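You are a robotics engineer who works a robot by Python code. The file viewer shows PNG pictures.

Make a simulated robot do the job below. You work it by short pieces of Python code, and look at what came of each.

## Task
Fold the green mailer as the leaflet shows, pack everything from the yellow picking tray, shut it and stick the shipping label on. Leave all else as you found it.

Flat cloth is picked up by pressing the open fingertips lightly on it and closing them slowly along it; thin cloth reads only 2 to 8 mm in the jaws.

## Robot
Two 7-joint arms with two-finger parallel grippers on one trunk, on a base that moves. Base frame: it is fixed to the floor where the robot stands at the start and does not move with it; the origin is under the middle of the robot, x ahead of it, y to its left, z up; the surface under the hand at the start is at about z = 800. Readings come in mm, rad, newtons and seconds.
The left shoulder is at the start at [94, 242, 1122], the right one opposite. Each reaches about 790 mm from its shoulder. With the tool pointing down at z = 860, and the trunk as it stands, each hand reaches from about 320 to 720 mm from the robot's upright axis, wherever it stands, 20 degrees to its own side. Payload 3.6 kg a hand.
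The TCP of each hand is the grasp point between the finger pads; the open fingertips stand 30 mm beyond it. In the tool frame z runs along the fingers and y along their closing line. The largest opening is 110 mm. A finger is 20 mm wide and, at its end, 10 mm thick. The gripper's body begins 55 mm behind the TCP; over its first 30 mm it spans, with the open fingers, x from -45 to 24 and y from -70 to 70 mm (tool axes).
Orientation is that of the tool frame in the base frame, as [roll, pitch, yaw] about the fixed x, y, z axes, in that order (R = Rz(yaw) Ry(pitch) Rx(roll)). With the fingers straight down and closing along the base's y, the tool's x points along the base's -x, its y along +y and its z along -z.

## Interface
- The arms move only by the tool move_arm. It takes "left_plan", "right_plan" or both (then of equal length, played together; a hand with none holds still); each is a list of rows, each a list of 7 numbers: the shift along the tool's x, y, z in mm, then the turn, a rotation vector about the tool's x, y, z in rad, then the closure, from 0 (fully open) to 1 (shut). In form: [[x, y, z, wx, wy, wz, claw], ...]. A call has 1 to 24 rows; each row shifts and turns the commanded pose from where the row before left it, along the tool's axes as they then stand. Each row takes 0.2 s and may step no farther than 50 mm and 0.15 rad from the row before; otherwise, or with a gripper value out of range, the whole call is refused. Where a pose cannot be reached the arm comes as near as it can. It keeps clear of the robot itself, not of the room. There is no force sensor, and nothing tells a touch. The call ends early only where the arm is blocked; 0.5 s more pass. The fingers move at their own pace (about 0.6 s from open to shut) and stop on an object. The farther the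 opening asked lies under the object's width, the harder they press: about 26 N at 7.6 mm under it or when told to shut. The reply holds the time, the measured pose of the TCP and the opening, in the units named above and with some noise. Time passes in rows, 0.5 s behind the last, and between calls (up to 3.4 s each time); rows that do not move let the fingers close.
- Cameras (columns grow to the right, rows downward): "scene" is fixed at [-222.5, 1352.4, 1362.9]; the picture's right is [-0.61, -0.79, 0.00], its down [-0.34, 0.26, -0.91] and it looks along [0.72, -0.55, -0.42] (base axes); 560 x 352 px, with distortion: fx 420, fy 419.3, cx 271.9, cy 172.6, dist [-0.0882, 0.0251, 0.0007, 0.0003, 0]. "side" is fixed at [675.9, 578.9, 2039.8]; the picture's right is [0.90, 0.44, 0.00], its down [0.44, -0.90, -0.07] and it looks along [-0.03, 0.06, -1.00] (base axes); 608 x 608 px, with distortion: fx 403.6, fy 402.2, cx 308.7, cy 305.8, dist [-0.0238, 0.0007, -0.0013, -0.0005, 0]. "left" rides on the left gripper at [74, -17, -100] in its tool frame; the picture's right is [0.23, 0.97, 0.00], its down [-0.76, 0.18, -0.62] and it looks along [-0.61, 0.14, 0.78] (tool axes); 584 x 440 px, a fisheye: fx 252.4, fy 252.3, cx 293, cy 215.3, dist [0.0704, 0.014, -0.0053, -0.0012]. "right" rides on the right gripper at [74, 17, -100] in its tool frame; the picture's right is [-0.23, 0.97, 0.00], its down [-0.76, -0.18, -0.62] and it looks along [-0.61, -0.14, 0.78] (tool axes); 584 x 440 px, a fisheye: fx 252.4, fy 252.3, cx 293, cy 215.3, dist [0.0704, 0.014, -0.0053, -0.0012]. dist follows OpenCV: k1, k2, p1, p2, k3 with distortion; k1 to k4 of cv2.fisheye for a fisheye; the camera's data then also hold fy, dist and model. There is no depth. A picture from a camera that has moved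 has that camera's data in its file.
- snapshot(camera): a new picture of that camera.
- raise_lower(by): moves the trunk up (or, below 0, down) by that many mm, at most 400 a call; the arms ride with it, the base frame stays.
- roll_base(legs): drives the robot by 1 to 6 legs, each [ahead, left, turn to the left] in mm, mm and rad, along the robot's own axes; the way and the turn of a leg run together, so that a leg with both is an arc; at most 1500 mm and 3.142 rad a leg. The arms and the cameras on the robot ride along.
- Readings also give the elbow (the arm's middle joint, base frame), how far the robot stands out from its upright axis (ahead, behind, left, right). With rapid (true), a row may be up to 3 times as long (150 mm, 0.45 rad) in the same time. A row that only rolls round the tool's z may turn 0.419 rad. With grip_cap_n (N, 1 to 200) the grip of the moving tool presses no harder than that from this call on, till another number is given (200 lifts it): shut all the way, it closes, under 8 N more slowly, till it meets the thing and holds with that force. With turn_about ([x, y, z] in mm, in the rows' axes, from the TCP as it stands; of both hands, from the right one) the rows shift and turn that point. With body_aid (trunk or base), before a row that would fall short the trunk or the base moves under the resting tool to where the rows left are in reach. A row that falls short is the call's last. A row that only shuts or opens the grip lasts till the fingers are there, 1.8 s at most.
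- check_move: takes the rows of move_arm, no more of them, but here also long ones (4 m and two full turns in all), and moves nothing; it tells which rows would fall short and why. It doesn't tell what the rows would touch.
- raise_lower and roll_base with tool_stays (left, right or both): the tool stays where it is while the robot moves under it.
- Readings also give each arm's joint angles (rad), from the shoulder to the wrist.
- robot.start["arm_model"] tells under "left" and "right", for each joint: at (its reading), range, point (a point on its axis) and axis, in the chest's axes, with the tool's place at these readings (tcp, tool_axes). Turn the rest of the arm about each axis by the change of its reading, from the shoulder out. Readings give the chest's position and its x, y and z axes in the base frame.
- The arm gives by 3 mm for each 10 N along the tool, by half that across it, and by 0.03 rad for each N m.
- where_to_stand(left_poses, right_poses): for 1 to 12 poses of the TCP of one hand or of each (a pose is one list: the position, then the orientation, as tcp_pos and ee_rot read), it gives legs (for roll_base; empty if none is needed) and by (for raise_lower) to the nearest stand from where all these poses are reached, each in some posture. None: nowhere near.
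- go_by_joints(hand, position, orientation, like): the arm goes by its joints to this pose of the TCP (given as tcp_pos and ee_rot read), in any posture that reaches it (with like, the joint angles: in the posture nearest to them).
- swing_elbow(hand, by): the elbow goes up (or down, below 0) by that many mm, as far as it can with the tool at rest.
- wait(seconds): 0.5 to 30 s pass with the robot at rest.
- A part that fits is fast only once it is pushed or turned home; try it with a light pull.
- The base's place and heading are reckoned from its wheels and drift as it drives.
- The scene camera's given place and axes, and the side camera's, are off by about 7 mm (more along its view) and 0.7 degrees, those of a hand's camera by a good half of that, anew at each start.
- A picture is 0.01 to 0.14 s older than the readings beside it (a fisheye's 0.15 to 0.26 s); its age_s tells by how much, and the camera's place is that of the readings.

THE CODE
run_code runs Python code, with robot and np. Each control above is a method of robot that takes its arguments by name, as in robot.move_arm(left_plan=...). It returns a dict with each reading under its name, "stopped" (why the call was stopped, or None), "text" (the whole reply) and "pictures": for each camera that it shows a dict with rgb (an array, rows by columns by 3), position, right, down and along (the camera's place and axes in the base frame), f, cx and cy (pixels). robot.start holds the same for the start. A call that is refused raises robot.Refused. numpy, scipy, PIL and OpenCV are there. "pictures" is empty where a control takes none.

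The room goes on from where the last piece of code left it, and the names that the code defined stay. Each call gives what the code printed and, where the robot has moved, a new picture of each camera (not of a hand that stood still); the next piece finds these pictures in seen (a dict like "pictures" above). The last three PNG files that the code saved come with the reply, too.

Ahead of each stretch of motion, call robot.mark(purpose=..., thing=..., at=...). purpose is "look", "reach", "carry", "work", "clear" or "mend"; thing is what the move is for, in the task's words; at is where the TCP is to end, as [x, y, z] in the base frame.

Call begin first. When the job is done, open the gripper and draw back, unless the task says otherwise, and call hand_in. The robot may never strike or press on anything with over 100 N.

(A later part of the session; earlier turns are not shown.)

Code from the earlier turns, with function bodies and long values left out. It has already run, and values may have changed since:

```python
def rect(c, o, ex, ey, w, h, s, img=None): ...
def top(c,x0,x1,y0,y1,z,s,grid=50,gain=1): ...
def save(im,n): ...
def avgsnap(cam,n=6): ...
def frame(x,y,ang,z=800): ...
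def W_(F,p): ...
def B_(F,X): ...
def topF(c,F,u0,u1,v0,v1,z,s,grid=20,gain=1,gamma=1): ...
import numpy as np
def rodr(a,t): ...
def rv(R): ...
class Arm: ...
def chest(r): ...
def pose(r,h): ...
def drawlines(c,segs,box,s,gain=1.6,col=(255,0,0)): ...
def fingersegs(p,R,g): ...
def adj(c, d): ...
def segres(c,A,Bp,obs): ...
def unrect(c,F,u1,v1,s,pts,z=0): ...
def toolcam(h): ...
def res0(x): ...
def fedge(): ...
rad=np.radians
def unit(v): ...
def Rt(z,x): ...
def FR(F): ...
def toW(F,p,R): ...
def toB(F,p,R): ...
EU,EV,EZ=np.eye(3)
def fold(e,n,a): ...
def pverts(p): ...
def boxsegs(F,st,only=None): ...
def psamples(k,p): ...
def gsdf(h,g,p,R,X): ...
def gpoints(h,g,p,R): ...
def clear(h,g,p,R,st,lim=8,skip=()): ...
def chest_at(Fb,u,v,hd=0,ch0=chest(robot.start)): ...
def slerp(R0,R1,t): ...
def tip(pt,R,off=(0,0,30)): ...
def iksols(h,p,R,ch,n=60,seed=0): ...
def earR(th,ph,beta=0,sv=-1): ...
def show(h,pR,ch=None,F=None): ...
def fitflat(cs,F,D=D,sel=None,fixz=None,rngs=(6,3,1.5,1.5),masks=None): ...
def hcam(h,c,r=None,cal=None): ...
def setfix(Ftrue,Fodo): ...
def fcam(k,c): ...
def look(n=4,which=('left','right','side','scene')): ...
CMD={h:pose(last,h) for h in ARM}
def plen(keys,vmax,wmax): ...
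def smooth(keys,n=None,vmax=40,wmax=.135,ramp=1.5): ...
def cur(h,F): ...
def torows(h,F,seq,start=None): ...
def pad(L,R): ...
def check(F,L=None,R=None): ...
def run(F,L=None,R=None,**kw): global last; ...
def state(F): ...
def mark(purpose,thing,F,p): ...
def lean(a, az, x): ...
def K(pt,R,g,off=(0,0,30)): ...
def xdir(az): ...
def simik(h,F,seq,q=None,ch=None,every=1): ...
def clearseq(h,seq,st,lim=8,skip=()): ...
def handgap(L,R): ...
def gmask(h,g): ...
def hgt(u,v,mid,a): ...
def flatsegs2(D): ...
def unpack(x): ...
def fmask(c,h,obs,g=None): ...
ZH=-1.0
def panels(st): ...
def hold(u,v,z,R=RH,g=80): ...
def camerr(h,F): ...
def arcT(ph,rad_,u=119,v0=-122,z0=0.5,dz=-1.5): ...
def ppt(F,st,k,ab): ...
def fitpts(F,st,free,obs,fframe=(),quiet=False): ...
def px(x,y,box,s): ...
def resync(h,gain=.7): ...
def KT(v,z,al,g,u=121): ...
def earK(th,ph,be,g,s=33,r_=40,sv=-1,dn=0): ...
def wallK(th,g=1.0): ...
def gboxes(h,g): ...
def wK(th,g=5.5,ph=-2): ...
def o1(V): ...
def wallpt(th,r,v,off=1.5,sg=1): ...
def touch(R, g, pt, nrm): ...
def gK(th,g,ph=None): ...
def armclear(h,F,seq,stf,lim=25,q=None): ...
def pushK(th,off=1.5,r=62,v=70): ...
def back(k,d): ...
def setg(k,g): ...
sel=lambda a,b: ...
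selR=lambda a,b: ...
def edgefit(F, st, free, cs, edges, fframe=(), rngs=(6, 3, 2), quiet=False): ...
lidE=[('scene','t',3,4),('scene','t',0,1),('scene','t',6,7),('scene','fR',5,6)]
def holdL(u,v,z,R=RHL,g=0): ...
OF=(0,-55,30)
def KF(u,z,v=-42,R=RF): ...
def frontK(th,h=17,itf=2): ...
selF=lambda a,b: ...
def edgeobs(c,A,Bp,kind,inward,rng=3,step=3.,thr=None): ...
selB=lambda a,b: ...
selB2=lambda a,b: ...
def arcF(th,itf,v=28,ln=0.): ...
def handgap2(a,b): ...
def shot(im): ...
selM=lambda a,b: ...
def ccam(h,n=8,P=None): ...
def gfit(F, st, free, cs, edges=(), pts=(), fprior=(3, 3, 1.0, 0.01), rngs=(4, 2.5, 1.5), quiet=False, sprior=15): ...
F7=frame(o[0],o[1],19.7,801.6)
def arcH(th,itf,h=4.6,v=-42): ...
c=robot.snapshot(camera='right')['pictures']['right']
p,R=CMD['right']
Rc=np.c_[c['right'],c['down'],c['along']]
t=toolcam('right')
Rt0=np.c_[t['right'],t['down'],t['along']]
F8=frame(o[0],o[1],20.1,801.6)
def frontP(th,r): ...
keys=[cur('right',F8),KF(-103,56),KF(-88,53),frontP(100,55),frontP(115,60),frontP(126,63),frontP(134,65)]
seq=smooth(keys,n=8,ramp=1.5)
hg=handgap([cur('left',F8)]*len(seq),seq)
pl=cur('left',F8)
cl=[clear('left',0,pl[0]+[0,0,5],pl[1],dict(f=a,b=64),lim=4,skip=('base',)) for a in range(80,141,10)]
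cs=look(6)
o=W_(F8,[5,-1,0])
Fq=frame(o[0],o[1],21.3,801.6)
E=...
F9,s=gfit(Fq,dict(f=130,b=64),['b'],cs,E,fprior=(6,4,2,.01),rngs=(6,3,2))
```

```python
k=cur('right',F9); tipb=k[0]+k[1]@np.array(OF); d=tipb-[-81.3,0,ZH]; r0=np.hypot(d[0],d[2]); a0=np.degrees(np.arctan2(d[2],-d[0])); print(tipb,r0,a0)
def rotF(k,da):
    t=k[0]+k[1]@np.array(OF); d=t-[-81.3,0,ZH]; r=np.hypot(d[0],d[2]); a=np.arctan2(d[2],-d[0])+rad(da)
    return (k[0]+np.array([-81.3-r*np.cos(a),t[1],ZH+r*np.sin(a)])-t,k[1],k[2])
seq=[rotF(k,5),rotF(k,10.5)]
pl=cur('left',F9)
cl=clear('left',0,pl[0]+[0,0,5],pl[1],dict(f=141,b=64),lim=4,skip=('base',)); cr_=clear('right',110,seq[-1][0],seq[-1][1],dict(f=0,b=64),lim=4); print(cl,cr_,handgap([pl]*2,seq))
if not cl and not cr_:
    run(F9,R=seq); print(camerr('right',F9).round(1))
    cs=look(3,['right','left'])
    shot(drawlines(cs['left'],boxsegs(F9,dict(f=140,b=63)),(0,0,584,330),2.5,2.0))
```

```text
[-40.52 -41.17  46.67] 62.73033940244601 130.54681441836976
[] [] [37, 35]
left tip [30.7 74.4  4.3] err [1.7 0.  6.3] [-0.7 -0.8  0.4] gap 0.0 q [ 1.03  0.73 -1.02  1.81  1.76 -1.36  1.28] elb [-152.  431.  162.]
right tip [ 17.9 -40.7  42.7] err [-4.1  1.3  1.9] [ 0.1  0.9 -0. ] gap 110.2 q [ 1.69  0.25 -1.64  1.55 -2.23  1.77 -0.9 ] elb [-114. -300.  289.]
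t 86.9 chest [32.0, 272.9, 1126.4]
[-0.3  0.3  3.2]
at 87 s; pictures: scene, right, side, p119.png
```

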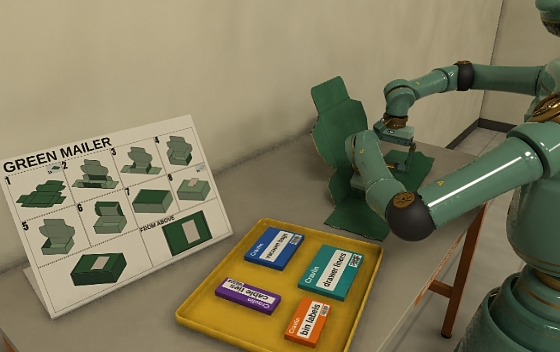

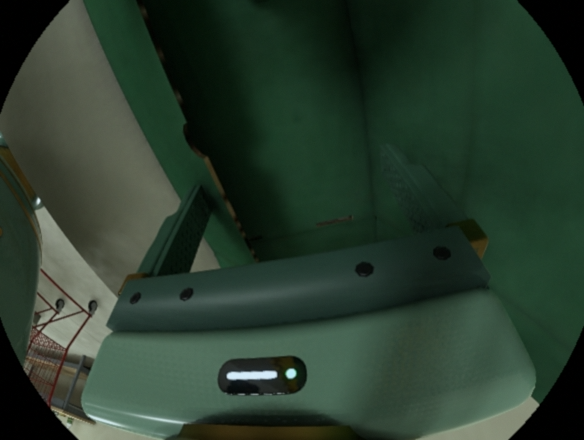

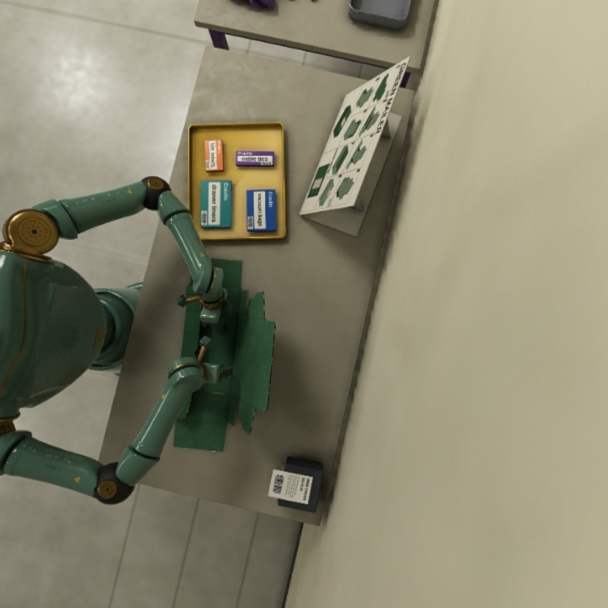

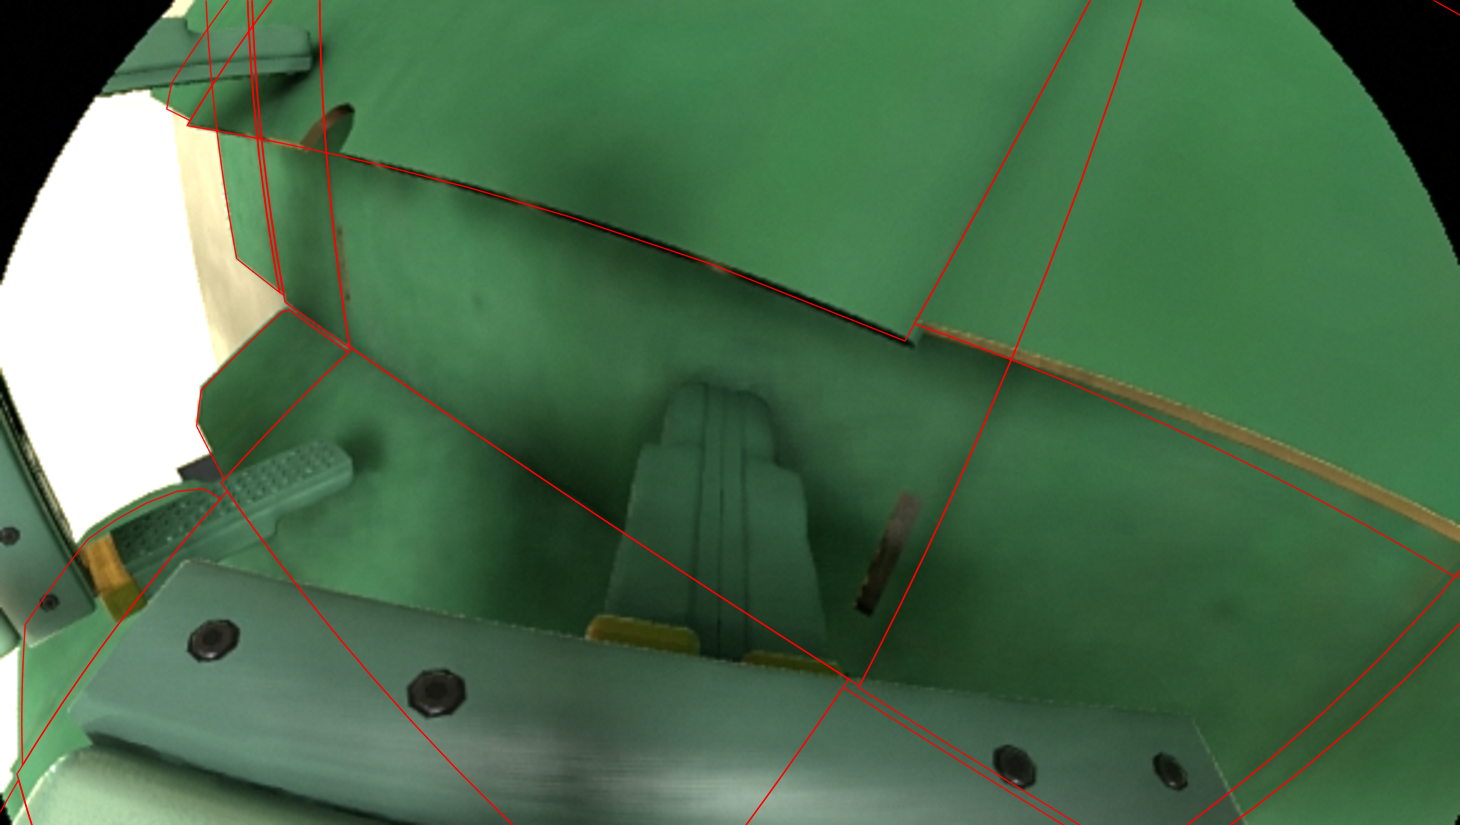

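```python
def pface(st,k,ab,side=-1):
    p=panels(st)[k]; return p[0]+ab[0]*p[1]+ab[1]*p[2], p[3]*side
def pushK(h,R,g,st,k,ab,gap=0.,off=(0,0,30),side=-1):
    # tool pose whose finger geometry touches panel k's face near ab (tip point 'off' over ab)
    P,n=pface(st,k,ab,side); X=psamples(k,panels(st)[k]); lo,hi=0.,45.
    for _ in range(12):
        d=(lo+hi)/2; p=tip(P+n*d,R,off)[0]; s=gsdf(h,g,p,R,X)
        if min(s.values())>1.2: hi=d
        else: lo=d
    return (tip(P+n*(hi+gap),R,off)[0],R,g)
def tipof(k,off=(0,0,30)): return (k[0]+k[1]@np.array(off,float)).round(1)
def lean2(au,av,x):
    # tool pointing down; body displaced toward +u by au deg and toward +v by av deg
    return Rt(-np.array([np.tan(rad(au)),np.tan(rad(av)),1.]),x)
fw=78
for ph in (0,30,60,90,115,140):
    R=lean2(np.interp(ph,[0,90,140],[-18,-8,4]),np.interp(ph,[0,140],[-15,-25]),xdir(np.interp(ph,[0,140],[105,150])))
    st=dict(f=fw,b=63,eFR=ph); k=pushK('right',R,0,st,'eFR',(56,45)); print(ph,tipof(k),clear('right',0,k[0],k[1],st,lim=10),handgap2(cur('left',F9),k))
```

```text
0 [-102.9 -178.    40.4] ['eFR:tip+:0'] {'cam/body': 227, 'body/body': 239, 'tip+/body': 258}
30 [ -73.  -176.2   46.8] ['eFR:tip+:0'] {'cam/body': 221, 'body/body': 226, 'tip+/body': 246}
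60 [ -49.5 -161.1   51.8] ['eFR:tip+:0'] {'body/body': 206, 'cam/body': 211, 'tip+/body': 225}
90 [ -35.9 -134.2   54.7] ['eFR:tip+:0'] {'body/body': 178, 'tip+/body': 196, 'fing+/body': 197}
115 [ -35.5 -110.3   54.7] ['eFR:tip+:0'] {'body/body': 155, 'tip+/body': 174, 'fing+/body': 175}
140 [-47.4 -86.   52.2] ['eFR:tip+:0'] {'body/body': 135, 'tip+/body': 156, 'fing+/body': 156}
at 87 s; pictures: none, as the robot has not moved
```

```python
k=cur('right',F9)
OO=lambda g:(0,-(g/2+5),30)
kE=K([-121,-178,44],lean2(-13,-8,EV),80,OO(80))
keys=[k,rotF(k,-20),rotF(k,-42),K([-101,-50,56],lean2(-6,0,EV),104,OO(104)),K([-118,-95,50],lean2(-11,-4,EV),92,OO(92)),kE]
seq=smooth(keys,vmax=34)
for i,s_ in enumerate(seq): print(i,tipof(s_,OO(s_[2])),clear('right',s_[2],s_[0],s_[1],dict(f=72,b=63),lim=6))
check(F9,R=seq)
mark('reach','front right ear of the green mailer',F9,seq[-1][0])
run(F9,R=seq)
cs=look(4)
shot(drawlines(cs['side'],boxsegs(F9,dict(f=77,b=63)),(130,240,300,470),4,1.8))
shot(drawlines(cs['right'],boxsegs(F9,dict(f=77,b=63)),(0,0,584,440),2,2.0))
```

```text
0 [-45.2 -41.1  46.3] []
1 [-74.1 -41.1  60.6] []
2 [-100.6  -49.7   56.1] ['f:tip-:-6']
3 [-114.2  -73.4   52.4] ['f:tip-:5']
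4 [-119.1 -104.2   49.4] []
5 [-121.6 -134.7   47.2] []
6 [-121.7 -166.9   44.8] []
7 [-121. -178.   44.] []
right 8 rows, max step 33.4 0.066
every row is in reach
left tip [30.7 74.6  4.1] err [1.7 0.1 6.2] [-0.7 -0.6  0.4] gap 0.0 q [ 1.03  0.73 -1.02  1.8   1.76 -1.36  1.28] elb [-154.  434.  167.]
right tip [ -77.6 -177.6   53.2] err [-0.5  0.4 -1. ] [ 0.  -0.1  0.3] gap 80.1 q [ 1.61  0.95 -1.6   2.31 -2.4   1.57 -0.76] elb [-237. -475.  286.]
t 89.8 chest [32.3, 272.1, 1126.5]
at 90 s; pictures: scene, right, side, p120.png, p121.png
```

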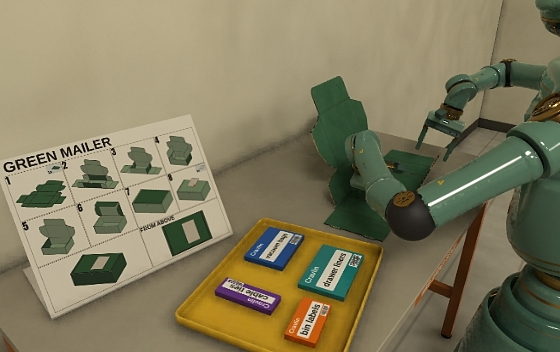

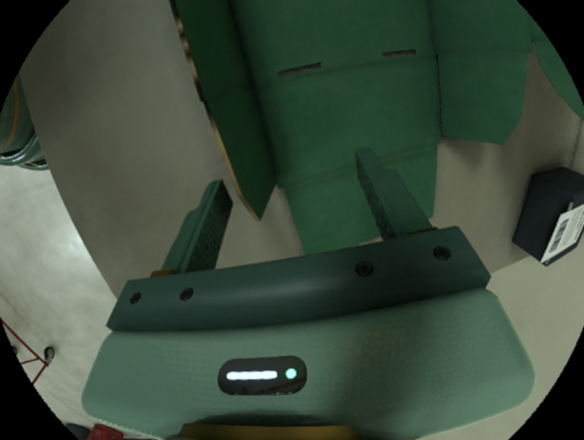

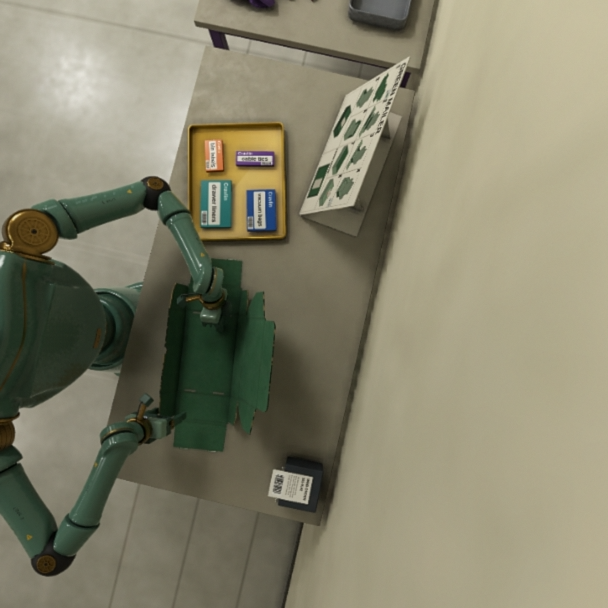

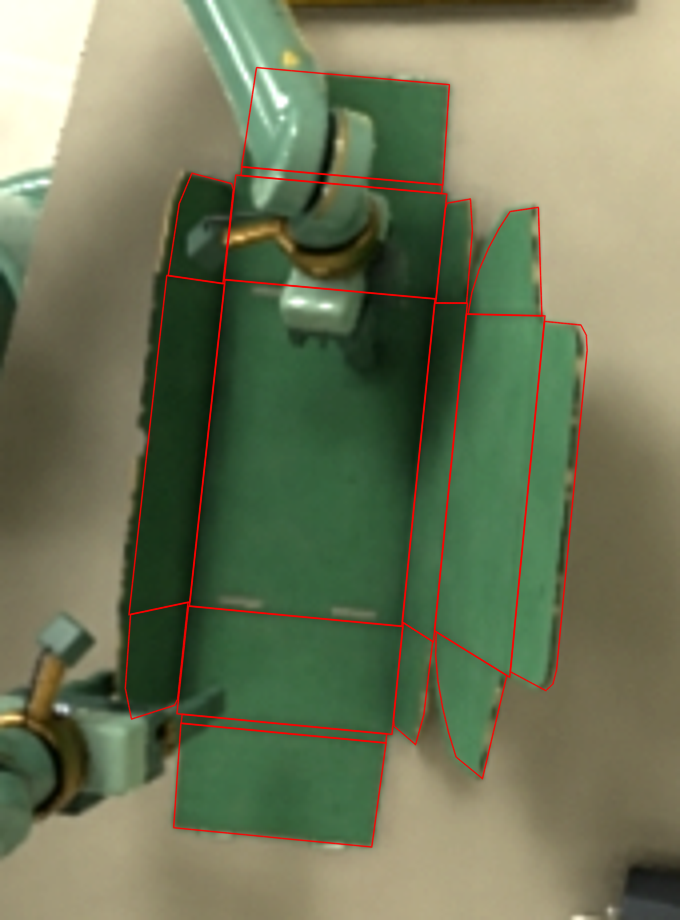

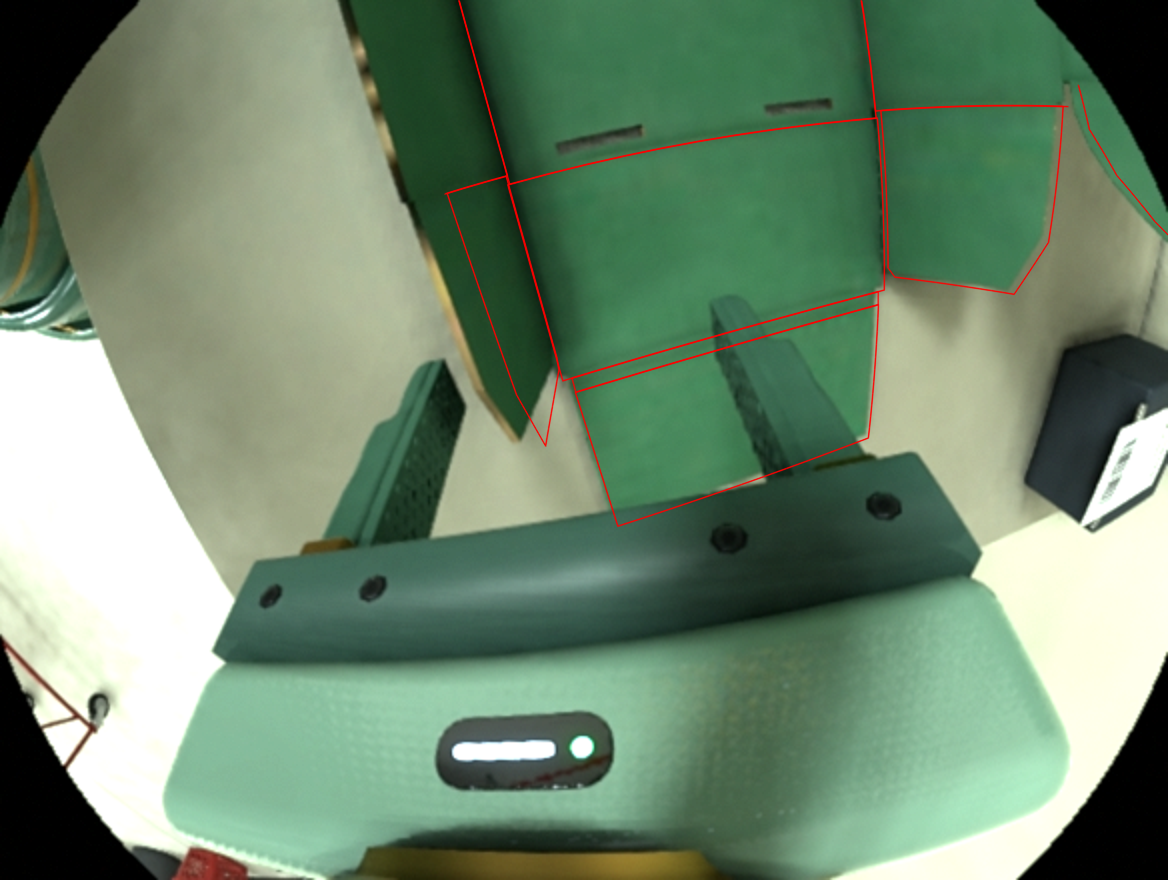

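```python
def P_(x,y,box=(0,0),s=1): return np.array([(x+.5)/s+box[0]-.5,(y+.5)/s+box[1]-.5])
E=[('right','base',(-80,-125.2),(80,-125.2),0),('right','base',(81.3,-120),(81.3,-60),0),('right','iR',(3,78),(78,75.3),1),('right','iR',(3,-78),(78,-75.3),1),('right','eBR',2,3,1),('right','eBR',3,4,1),('right','eBR',4,5,1),('right','f',(80.2,-118),(80.2,-70),1),('right','eFR',4,5,1),('right','eFR',2,3,1)]
F10,s=gfit(F9,dict(f=70,b=63),['f','b','eFR','eBR'],cs,E); 
shot(drawlines(cs['right'],boxsegs(F10,s),(100,0,584,300),3.4,2.0))
_,s2=edgefit(F10,dict(s),['b'],cs,lidE)
```

```text
{'f': 73.9, 'b': 70.4, 'eFR': -1.2, 'eBR': -0.9} dF [-3.71  2.38  0.42 -0.  ] n [19, 5, 10, 8, 8, 3, 7, 6, 6, 8] med 0.44 ptres []
{'b': 53.6} [0. 0. 0.] 21.37 n 14 med 0.1
at 90 s; pictures: p122.png
```

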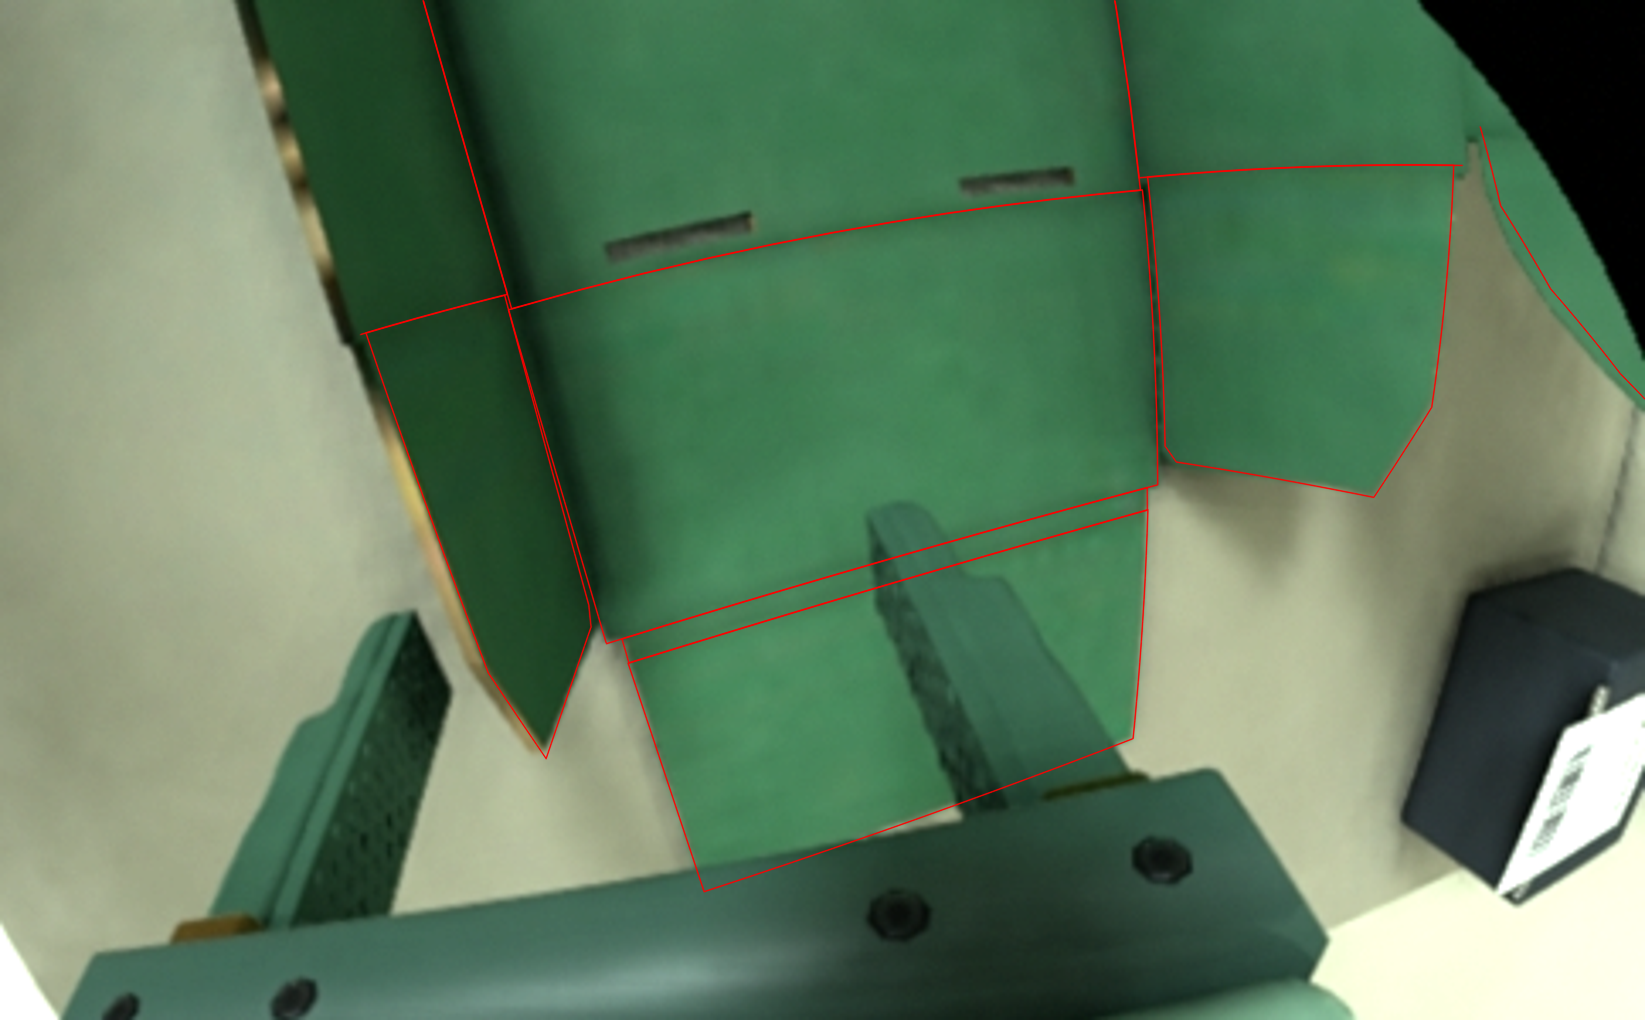

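```python
keys=[cur('right',F10)]; sts=[]
for ph,fw in ((5,78),(30,79),(60,76),(90,73),(115,71),(135,70)):
    g=np.interp(ph,[0,135],[80,76]); R=lean2(np.interp(ph,[0,90,140],[-12,-5,0]),np.interp(ph,[0,140],[-8,-14]),EV)
    st=dict(f=fw,b=66,lid=-3,eFR=ph); k=pushK('right',R,g,st,'eFR',(55,46),off=OO(g)); keys.append(k)
    print(ph,tipof(k,OO(g)),clear('right',g,k[0],k[1],st,lim=12),handgap2(cur('left',F10),k))
seq=smooth(keys,vmax=28); check(F10,R=seq)
mark('work','front right ear of the green mailer',F10,seq[-1][0])
run(F10,R=seq)
cs=look(4)
shot(drawlines(cs['right'],boxsegs(F10,st),(0,0,584,440),2.5,2.0))
shot(drawlines(cs['left'],boxsegs(F10,st),(0,0,292,220),4,2.0))
```

```text
5 [ -93.  -177.4   43.6] ['eFR:tip-:0'] {'cam/body': 183, 'strut/body': 222, 'body/body': 233}
30 [ -70.8 -174.2   47.9] ['eFR:tip-:0'] {'cam/body': 180, 'strut/body': 218, 'body/body': 230}
60 [ -51.8 -159.5   53.8] ['eFR:tip-:0'] {'cam/body': 171, 'strut/body': 208, 'tip+/body': 216}
90 [ -42.2 -132.6   59.1] ['eFR:tip-:0'] {'cam/body': 153, 'tip+/body': 189, 'fing+/body': 190}
115 [ -45.1 -107.8   60.1] ['eFR:tip-:0'] {'cam/body': 134, 'tip+/body': 165, 'fing+/body': 166}
135 [-53.7 -90.4  58. ] ['eFR:tip-:0'] {'cam/body': 120, 'tip+/body': 150, 'fing+/body': 150}
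right 7 rows, max step 25.9 0.051
every row is in reach
left tip [34.9 71.8  4.2] err [1.7 0.  6.2] [-0.7 -0.6  0.4] gap 0.0 q [ 1.03  0.73 -1.02  1.8   1.76 -1.36  1.28] elb [-147.  433.  167.]
right tip [-11.5 -89.2  58.1] err [-0.9  1.1 -0.3] [ 0.1 -0.1  0.4] gap 76.7 q [ 1.61  0.57 -1.52  1.83 -2.1   1.6  -0.92] elb [-157. -389.  279.]
t 92.0 chest [32.3, 272.0, 1126.5]
at 92 s; pictures: scene, right, side, p123.png, p124.png
```

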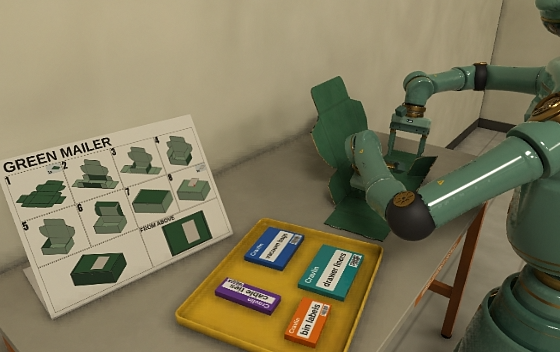

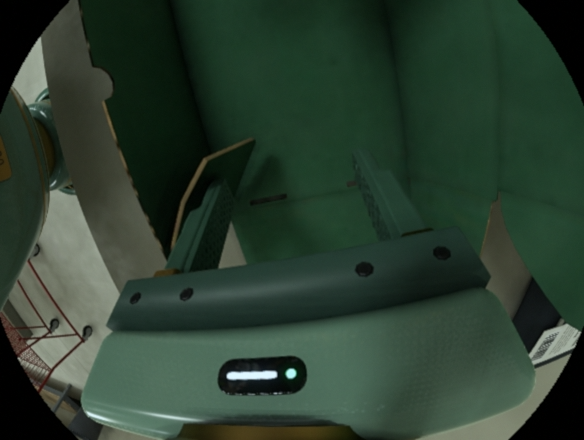

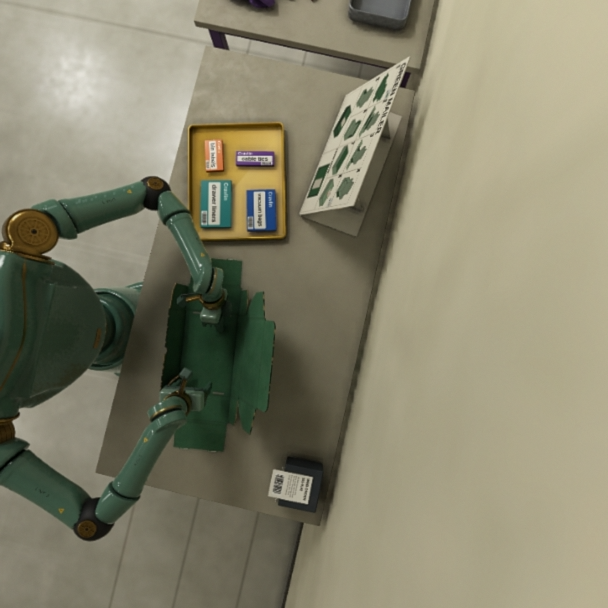

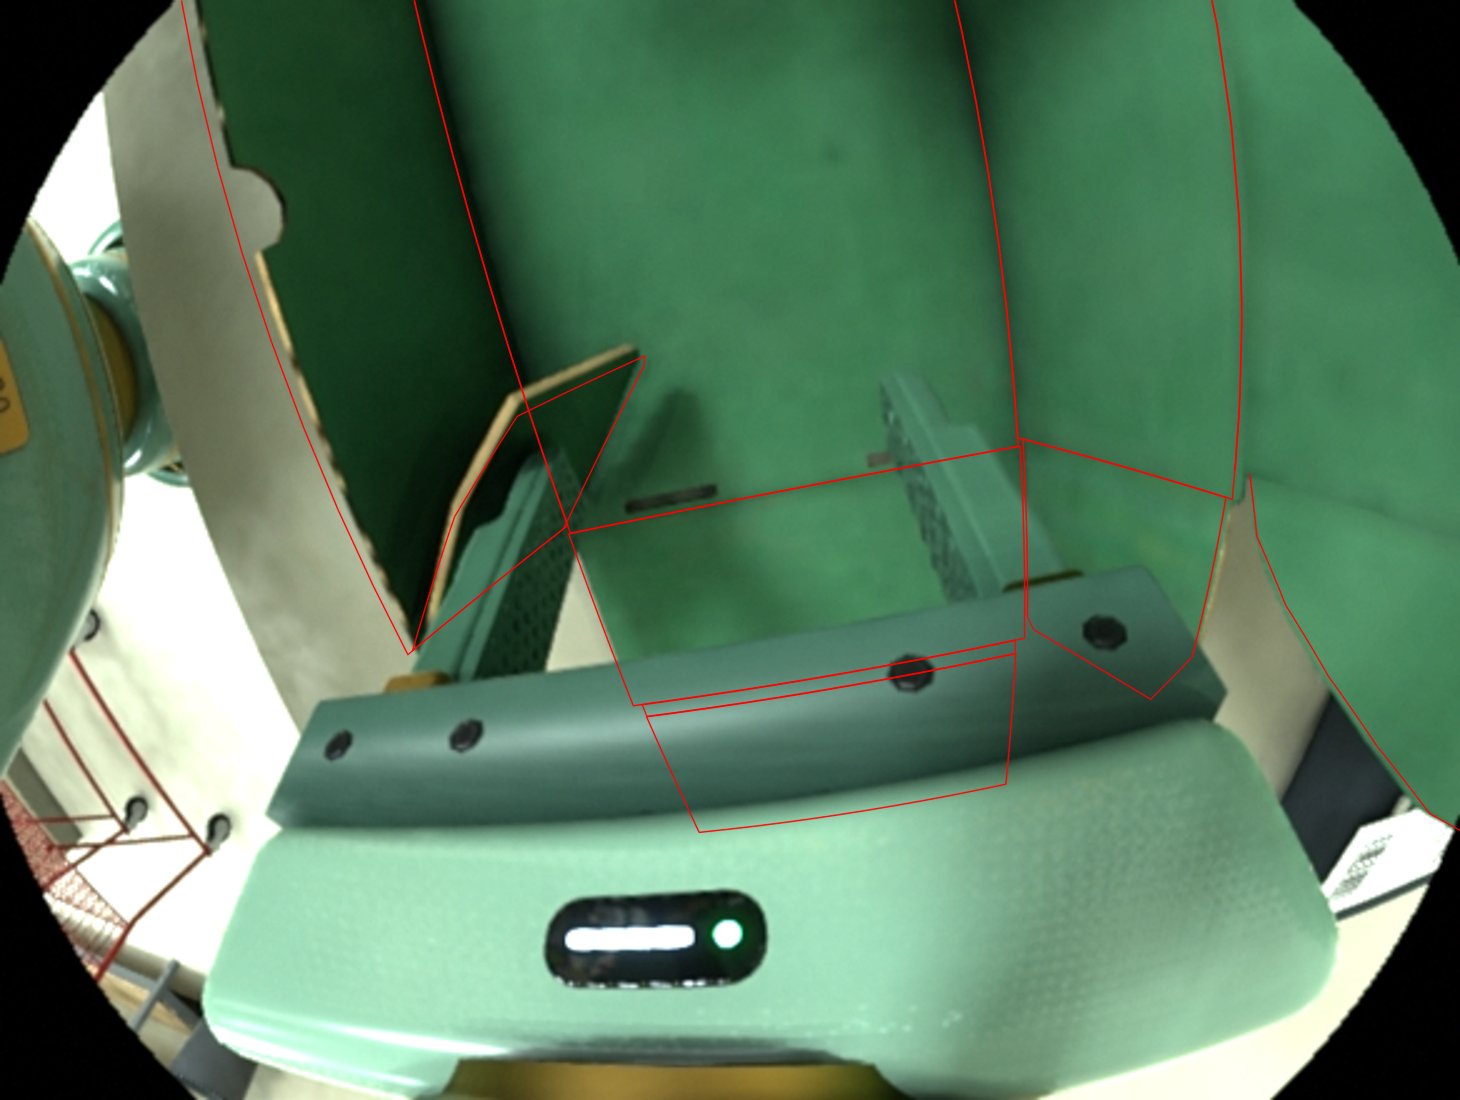

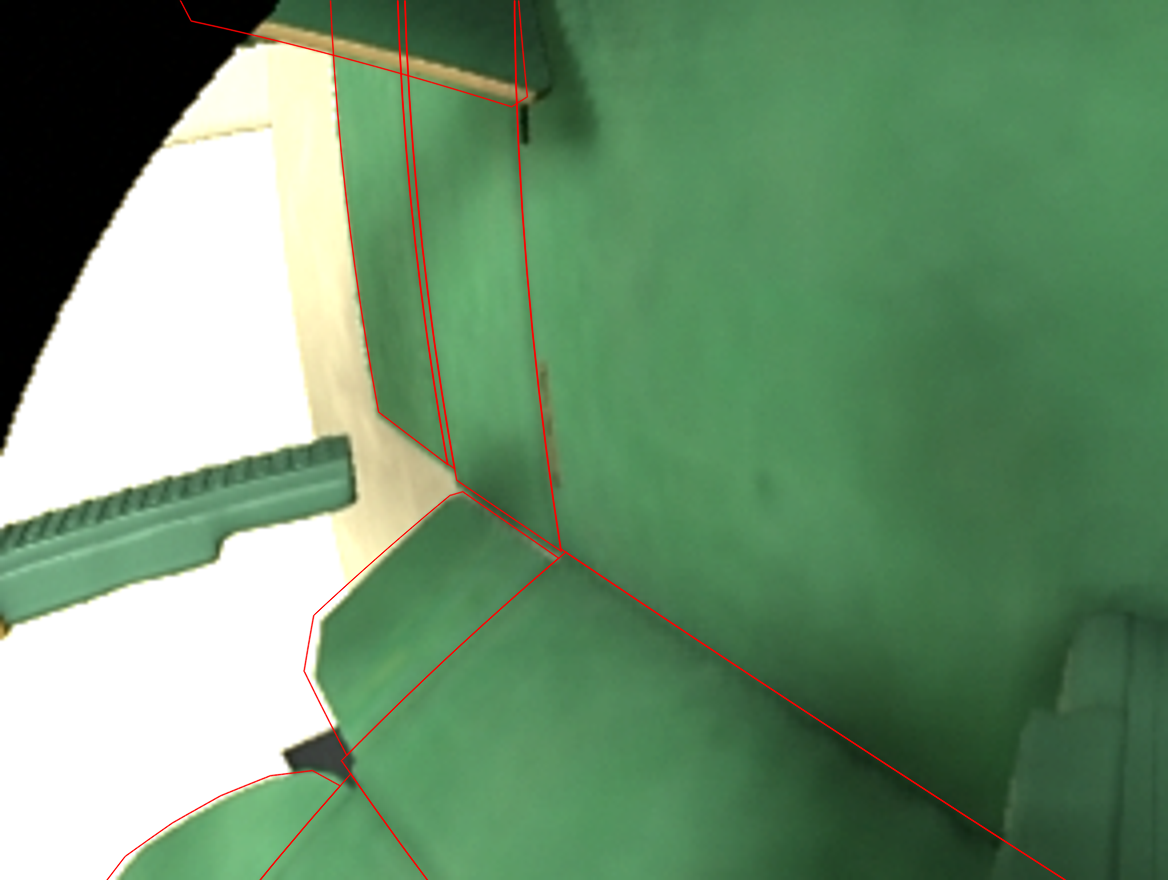

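```python
Fq,s=gfit(F10,dict(f=71,b=66,eFR=137),['f','eFR'],cs,pts=[('right','eFR',3,P_(637,349,s=2.5)),('right','eFR',4,P_(514,399,s=2.5)),('right','eFR',5,P_(455,503,s=2.5)),('right','f',(80.2,-122),P_(413,650,s=2.5)),('right','f',(80.2,10),P_(229,166,s=2.5)),('right','f',(80.2,-10),P_(260,252,s=2.5)),('left','eFR',(76,4),P_(540,97,s=4))],fprior=(2,2,.5,.01))
keys=[]
for ph in (143,150):
    g=76; R=lean2(np.interp(ph,[135,150],[0,3]),-14,EV)
    st=dict(f=70,b=66,lid=-3,eFR=ph); k=pushK('right',R,g,st,'eFR',(55,46),off=OO(g)); keys.append(k); print(ph,tipof(k,OO(g)),clear('right',g,k[0],k[1],st,lim=6))
run(F10,R=keys)
cs=look(4,['right','left'])
shot(drawlines(cs['right'],boxsegs(F10,st),(0,0,584,440),2.5,2.0))
```

```text
{'f': 83.0, 'eFR': 135.6} dF [-8.71  8.16  4.18 -0.  ] n [] med 1.92 ptres [-25.9   6.7   0.   30.3   0.2  56.9  15.6  -0.2  -0.1  -7.2  -1.7  -9.9  14.    0.3]
143 [-58.5 -84.   56.2] ['eFR:tip-:0']
150 [-64.3 -78.6  54.1] ['eFR:tip-:0']
left tip [34.8 71.9  4.2] err [1.6 0.  6.2] [-0.7 -0.6  0.4] gap 0.0 q [ 1.03  0.73 -1.02  1.8   1.76 -1.36  1.28] elb [-147.  433.  167.]
right tip [-19.9 -78.8  52.3] err [ 1.6 -0.3  0.4] [ 0.1  0.1 -0.1] gap 76.7 q [ 1.6   0.54 -1.52  1.8  -2.07  1.62 -0.92] elb [-152. -382.  273.]
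t 92.8 chest [32.3, 272.1, 1126.5]
at 93 s; pictures: scene, right, side, p125.png
```

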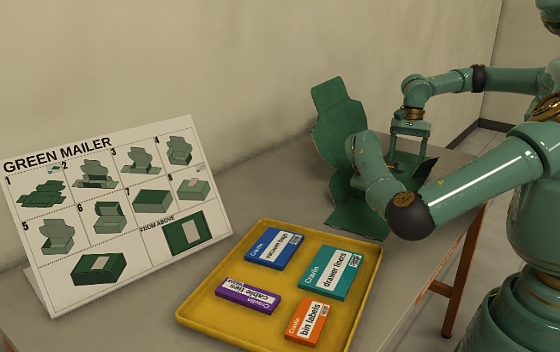

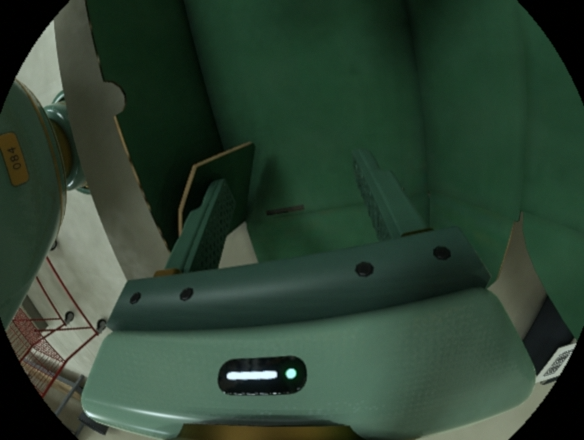

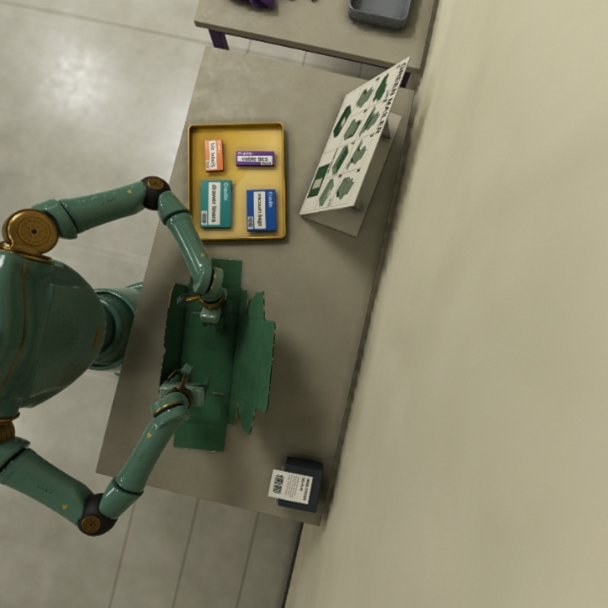

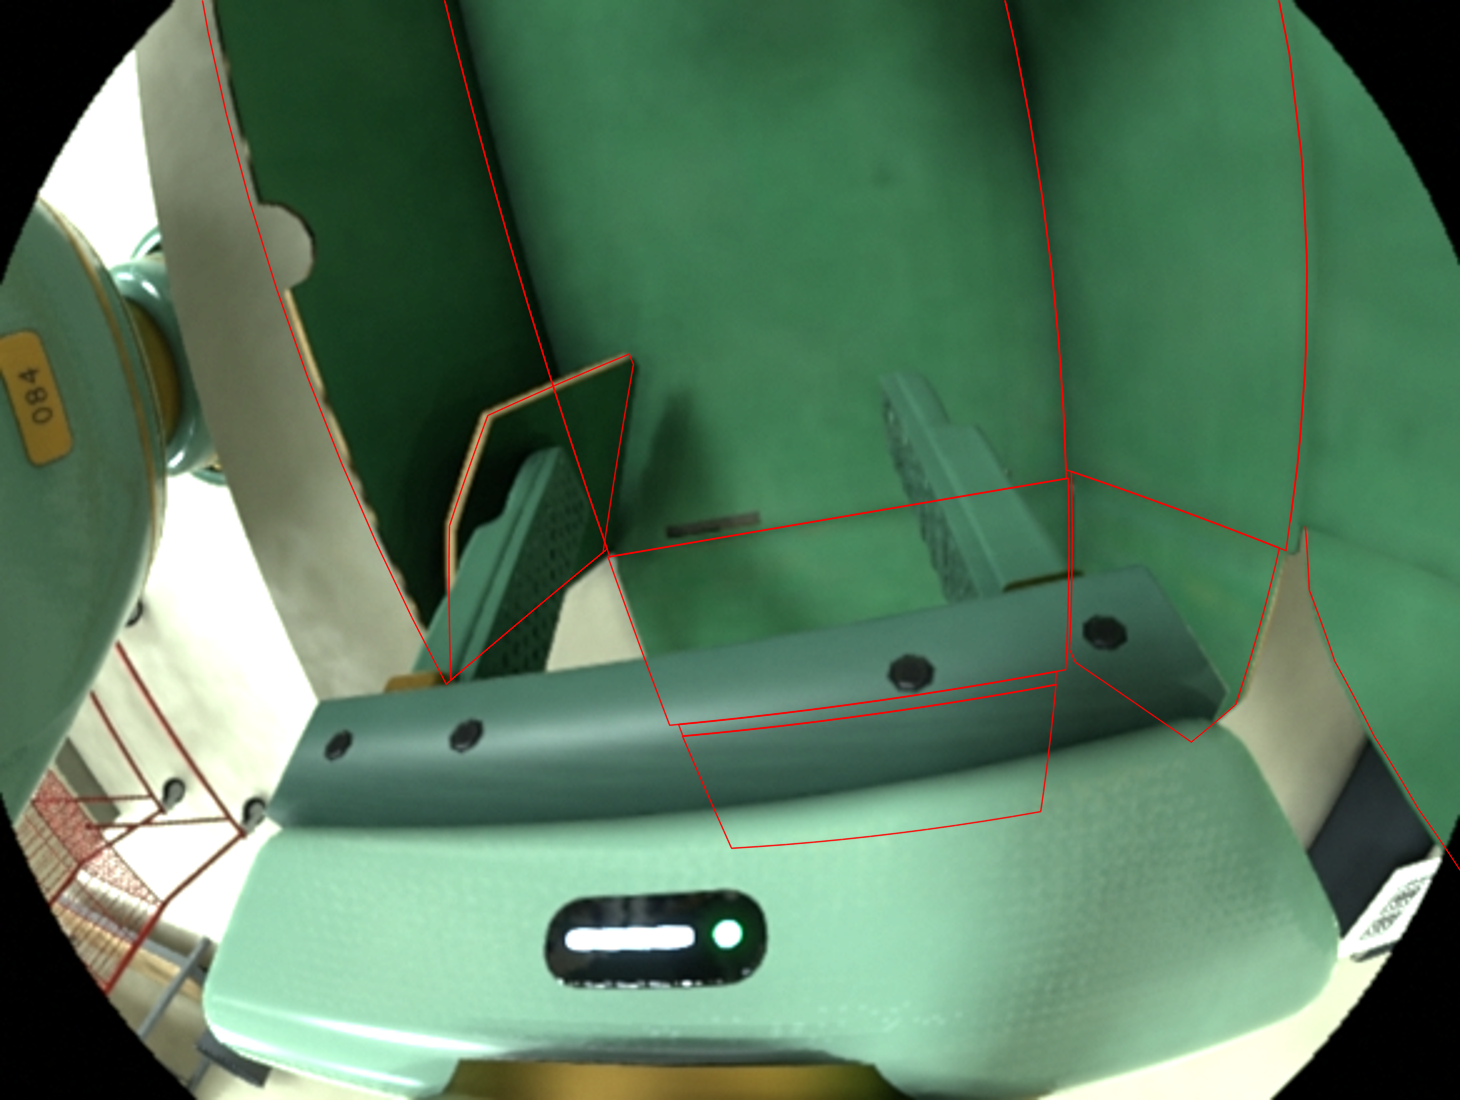

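```python
OI=lambda g:(0,(g/2+5),30)
B0=dict(f=72,b=68,lid=-4,eFR=84)
def backear(ph,bw,sv=-1,h='right',s=58,r=44):
    g=np.interp(ph,[0,30,60,90,160],[100,90,55,15,5]); au=np.interp(ph,[0,30,60,90,120,160],[22,16,5,-8,-16,-24]); av=np.interp(ph,[0,30,60,90,160],[38,38,34,28,20])
    R=lean2(au,sv*av,-sv*EV); k_='eBR' if sv<0 else 'eBL'; off=OI(g) if sv<0 else OO(g)
    st={**B0,'b':bw,k_:ph}; return pushK(h,R,g,st,k_,(s,r),off=off),st,off
keysB=[];stB=[]
for ph,bw in ((0,68),(10,74),(30,76),(60,73),(90,69),(115,67),(135,66),(157,66)):
    k,st,off=backear(ph,bw); keysB.append(k); stB.append(st)
    print(ph,tipof(k,off),clear('right',k[2],k[0],k[1],st,lim=22),handgap2(cur('left',F10),k))
q=simik('right',F10,keysB); armclear('right',F10,keysB,lambda i:stB[i],lim=40)
```

```text
0 [ 103.5 -180.    37.5] ['eBR:tip+:0', 'fR:cam:16'] {'tip-/body': 237, 'tip+/tip-': 246, 'fing-/body': 252}
10 [  90.  -180.3   42.3] ['eBR:tip+:0', 'fR:cam:14'] {'tip-/body': 237, 'tip+/body': 244, 'fing-/body': 253}
30 [  71.5 -176.8   46.8] ['eBR:tip+:0'] {'tip-/body': 235, 'tip+/body': 238, 'fing-/body': 250}
60 [  51.2 -160.1   54.2] ['eFR:tip-:21', 'eBR:tip+:0'] {'tip+/body': 219, 'tip-/body': 220, 'cam/body': 228}
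90 [  42.9 -131.9   60.9] ['eBR:tip-:0'] {'tip+/body': 190, 'tip-/body': 191, 'cam/body': 191}
115 [  46.2 -106.5   61.7] ['eBR:tip+:0'] {'cam/body': 160, 'tip+/body': 165, 'tip-/body': 167}
135 [ 58.  -85.1  57.5] ['eFR:body:15', 'eBR:tip+:0'] {'cam/body': 131, 'tip+/body': 145, 'tip-/body': 147}
157 [ 73.8 -70.8  50.5] ['eFR:body:8', 'b:tip+:21', 'eBR:tip+:0'] {'cam/body': 105, 'tip-/tip-': 132, 'fing+/body': 135}
0 [ 1.56  0.55 -1.49  1.03 -1.6   1.88 -1.73] 0.0 [-157. -386.  263.]
1 [ 1.54  0.62 -1.46  1.17 -1.59  1.81 -1.65] 0.0 [-171. -405.  261.]
2 [ 1.5   0.71 -1.42  1.36 -1.59  1.69 -1.55] 0.0 [-191. -427.  256.]
3 [ 1.48  0.78 -1.39  1.59 -1.68  1.47 -1.39] 0.0 [-206. -442.  254.]
4 [ 1.51  0.76 -1.43  1.77 -1.91  1.31 -1.14] 0.0 [-201. -439.  260.]
5 [ 1.54  0.72 -1.48  1.85 -2.09  1.25 -0.96] 0.0 [-190. -428.  263.]
6 [ 1.56  0.64 -1.53  1.85 -2.22  1.23 -0.84] 0.0 [-174. -410.  265.]
7 [ 1.58  0.57 -1.59  1.82 -2.34  1.21 -0.75] 0.0 [-160. -391.  267.]
at 93 s; pictures: none, as the robot has not moved
```

```python
k0=cur('right',F10)
def fe(ph,gap=0):
    g=80; R=lean2(np.interp(ph,[60,90,150],[2,-2,3]),-16,EV); return pushK('right',R,g,dict(f=71,eFR=ph),'eFR',(55,46),off=OO(g),gap=gap)
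kB0,_,offB=backear(0,68)
keys=[k0,fe(120),fe(85),K([66,-200,50],lean2(12,-28,EV),92,OI(92)),K([104,-226,42],lean2(19,-35,EV),98,OI(98)),K([120,-208,37],lean2(22,-38,EV),100,OI(100)),(kB0[0]+np.array([10,-2,-2]),kB0[1],100)]
seq=smooth(keys,vmax=36)
bad=False
for i,s_ in enumerate(seq):
    c=clear('right',s_[2],s_[0],s_[1],{**B0,'eFR':150 if i<3 else 75},lim=9); print(i,tipof(s_,OO(s_[2])),tipof(s_,OI(s_[2])),c)
    bad|=any(int(x.split(':')[-1])<4 for x in c if not x.startswith('eFR'))
check(F10,R=seq); print('bad',bad)
if not bad:
    mark('reach','back right ear of the green mailer',F10,seq[-1][0]); run(F10,R=seq)
    cs=look(4)
    shot(drawlines(cs['side'],boxsegs(F10,B0),(130,240,300,470),4,1.8))
    shot(drawlines(cs['right'],boxsegs(F10,B0),(0,0,584,440),2,2.0))
```

```text
0 [-55.8 -86.1  56.7] [ 31.5 -86.   53.4] []
1 [ -46.3 -113.6   60. ] [  43.7 -113.6   60.2] []
2 [ -46.1 -144.8   61.3] [  45.2 -145.    61.1] []
3 [ -44.  -171.2   65.6] [  51.7 -171.8   56.5] []
4 [ -36.2 -194.9   70. ] [  62.9 -195.1   51.3] []
5 [ -18.  -217.    74.3] [  83.1 -217.2   46.2] []
6 [   8.5 -222.8   77.5] [ 110.6 -222.8   40.4] []
7 [  16.6 -193.4   77.1] [ 118.6 -193.4   35.9] ['fR:cam:3']
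8 [  11.5 -182.    76.7] [ 113.5 -182.    35.5] ['fR:cam:6']
right 9 rows, max step 32.1 0.121
every row is in reach
bad True
at 93 s; pictures: scene, side
```

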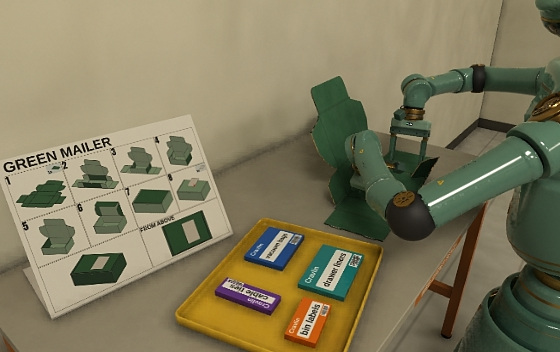

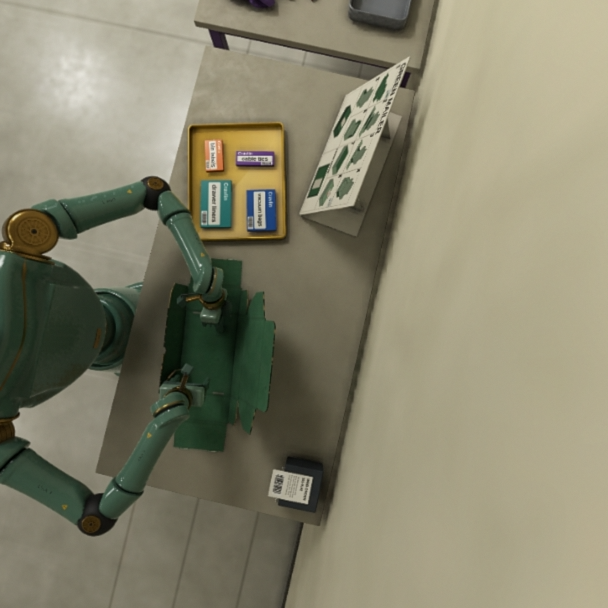

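```python
def backear(ph,bw,sv=-1,h='right',s=58,r=44):
    g=np.interp(ph,[0,30,60,90,160],[100,90,55,15,5]); au=np.interp(ph,[0,30,60,90,120,160],[22,16,5,-6,-12,-15]); av=np.interp(ph,[0,30,60,90,160],[44,42,35,28,20])
    R=lean2(au,sv*av,-sv*EV); k_='eBR' if sv<0 else 'eBL'; off=OI(g) if sv<0 else OO(g)
    st={**B0,'b':bw,k_:ph}; return pushK(h,R,g,st,k_,(s,r),off=off),st,off
kB0,_,offB=backear(0,68)
keys=[k0,fe(120),fe(85),K([66,-200,50],lean2(12,-30,EV),92,OI(92)),K([104,-226,42],lean2(19,-39,EV),98,OI(98)),K([119,-208,37],lean2(22,-44,EV),100,OI(100)),(kB0[0]+np.array([9,-2,-2]),kB0[1],100)]
seq=smooth(keys,vmax=36)
bad=False
for i,s_ in enumerate(seq):
    c=clear('right',s_[2],s_[0],s_[1],{**B0,'eFR':150 if i<3 else 75},lim=15); print(i,tipof(s_,OI(s_[2])),c)
    bad|=any(int(x.split(':')[-1])<4 for x in c if not x.startswith('eFR'))
print('bad',bad)
if not bad:
    mark('reach','back right ear of the green mailer',F10,seq[-1][0]); run(F10,R=seq)
    cs=look(4)
    shot(drawlines(cs['side'],boxsegs(F10,B0),(130,240,300,470),4,1.8))
    shot(drawlines(cs['right'],boxsegs(F10,B0),(0,0,584,440),2,2.0))
```

```text
0 [ 31.8 -86.3  53.5] ['eFR:tip-:10']
1 [  43.7 -115.    60.3] []
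2 [  45.4 -146.5   60.9] []
3 [  51.6 -171.8   56.6] []
4 [  62.2 -194.    51.5] []
5 [  82.  -216.3   46.5] ['eBR:tip+:14']
6 [ 109.5 -223.3   40.6] []
7 [ 117.6 -193.9   35.8] ['eBR:tip+:14', 'fR:cam:12']
8 [ 112.5 -182.    35.5] ['eBR:tip+:9', 'fR:cam:8']
bad False
left tip [34.8 71.9  4.2] err [1.6 0.  6.2] [-0.7 -0.6  0.4] gap 0.0 q [ 1.03  0.73 -1.02  1.8   1.76 -1.36  1.28] elb [-147.  433.  167.]
right tip [  60.5 -181.9   54.3] err [-1.   0.1 -1.8] [0. 0. 0.] gap 99.5 q [ 1.52  0.53 -1.46  0.94 -1.54  1.88 -1.81] elb [-158. -382.  253.]
t 95.2 chest [32.3, 272.0, 1126.5]
at 95 s; pictures: scene, right, side, p126.png, p127.png
```

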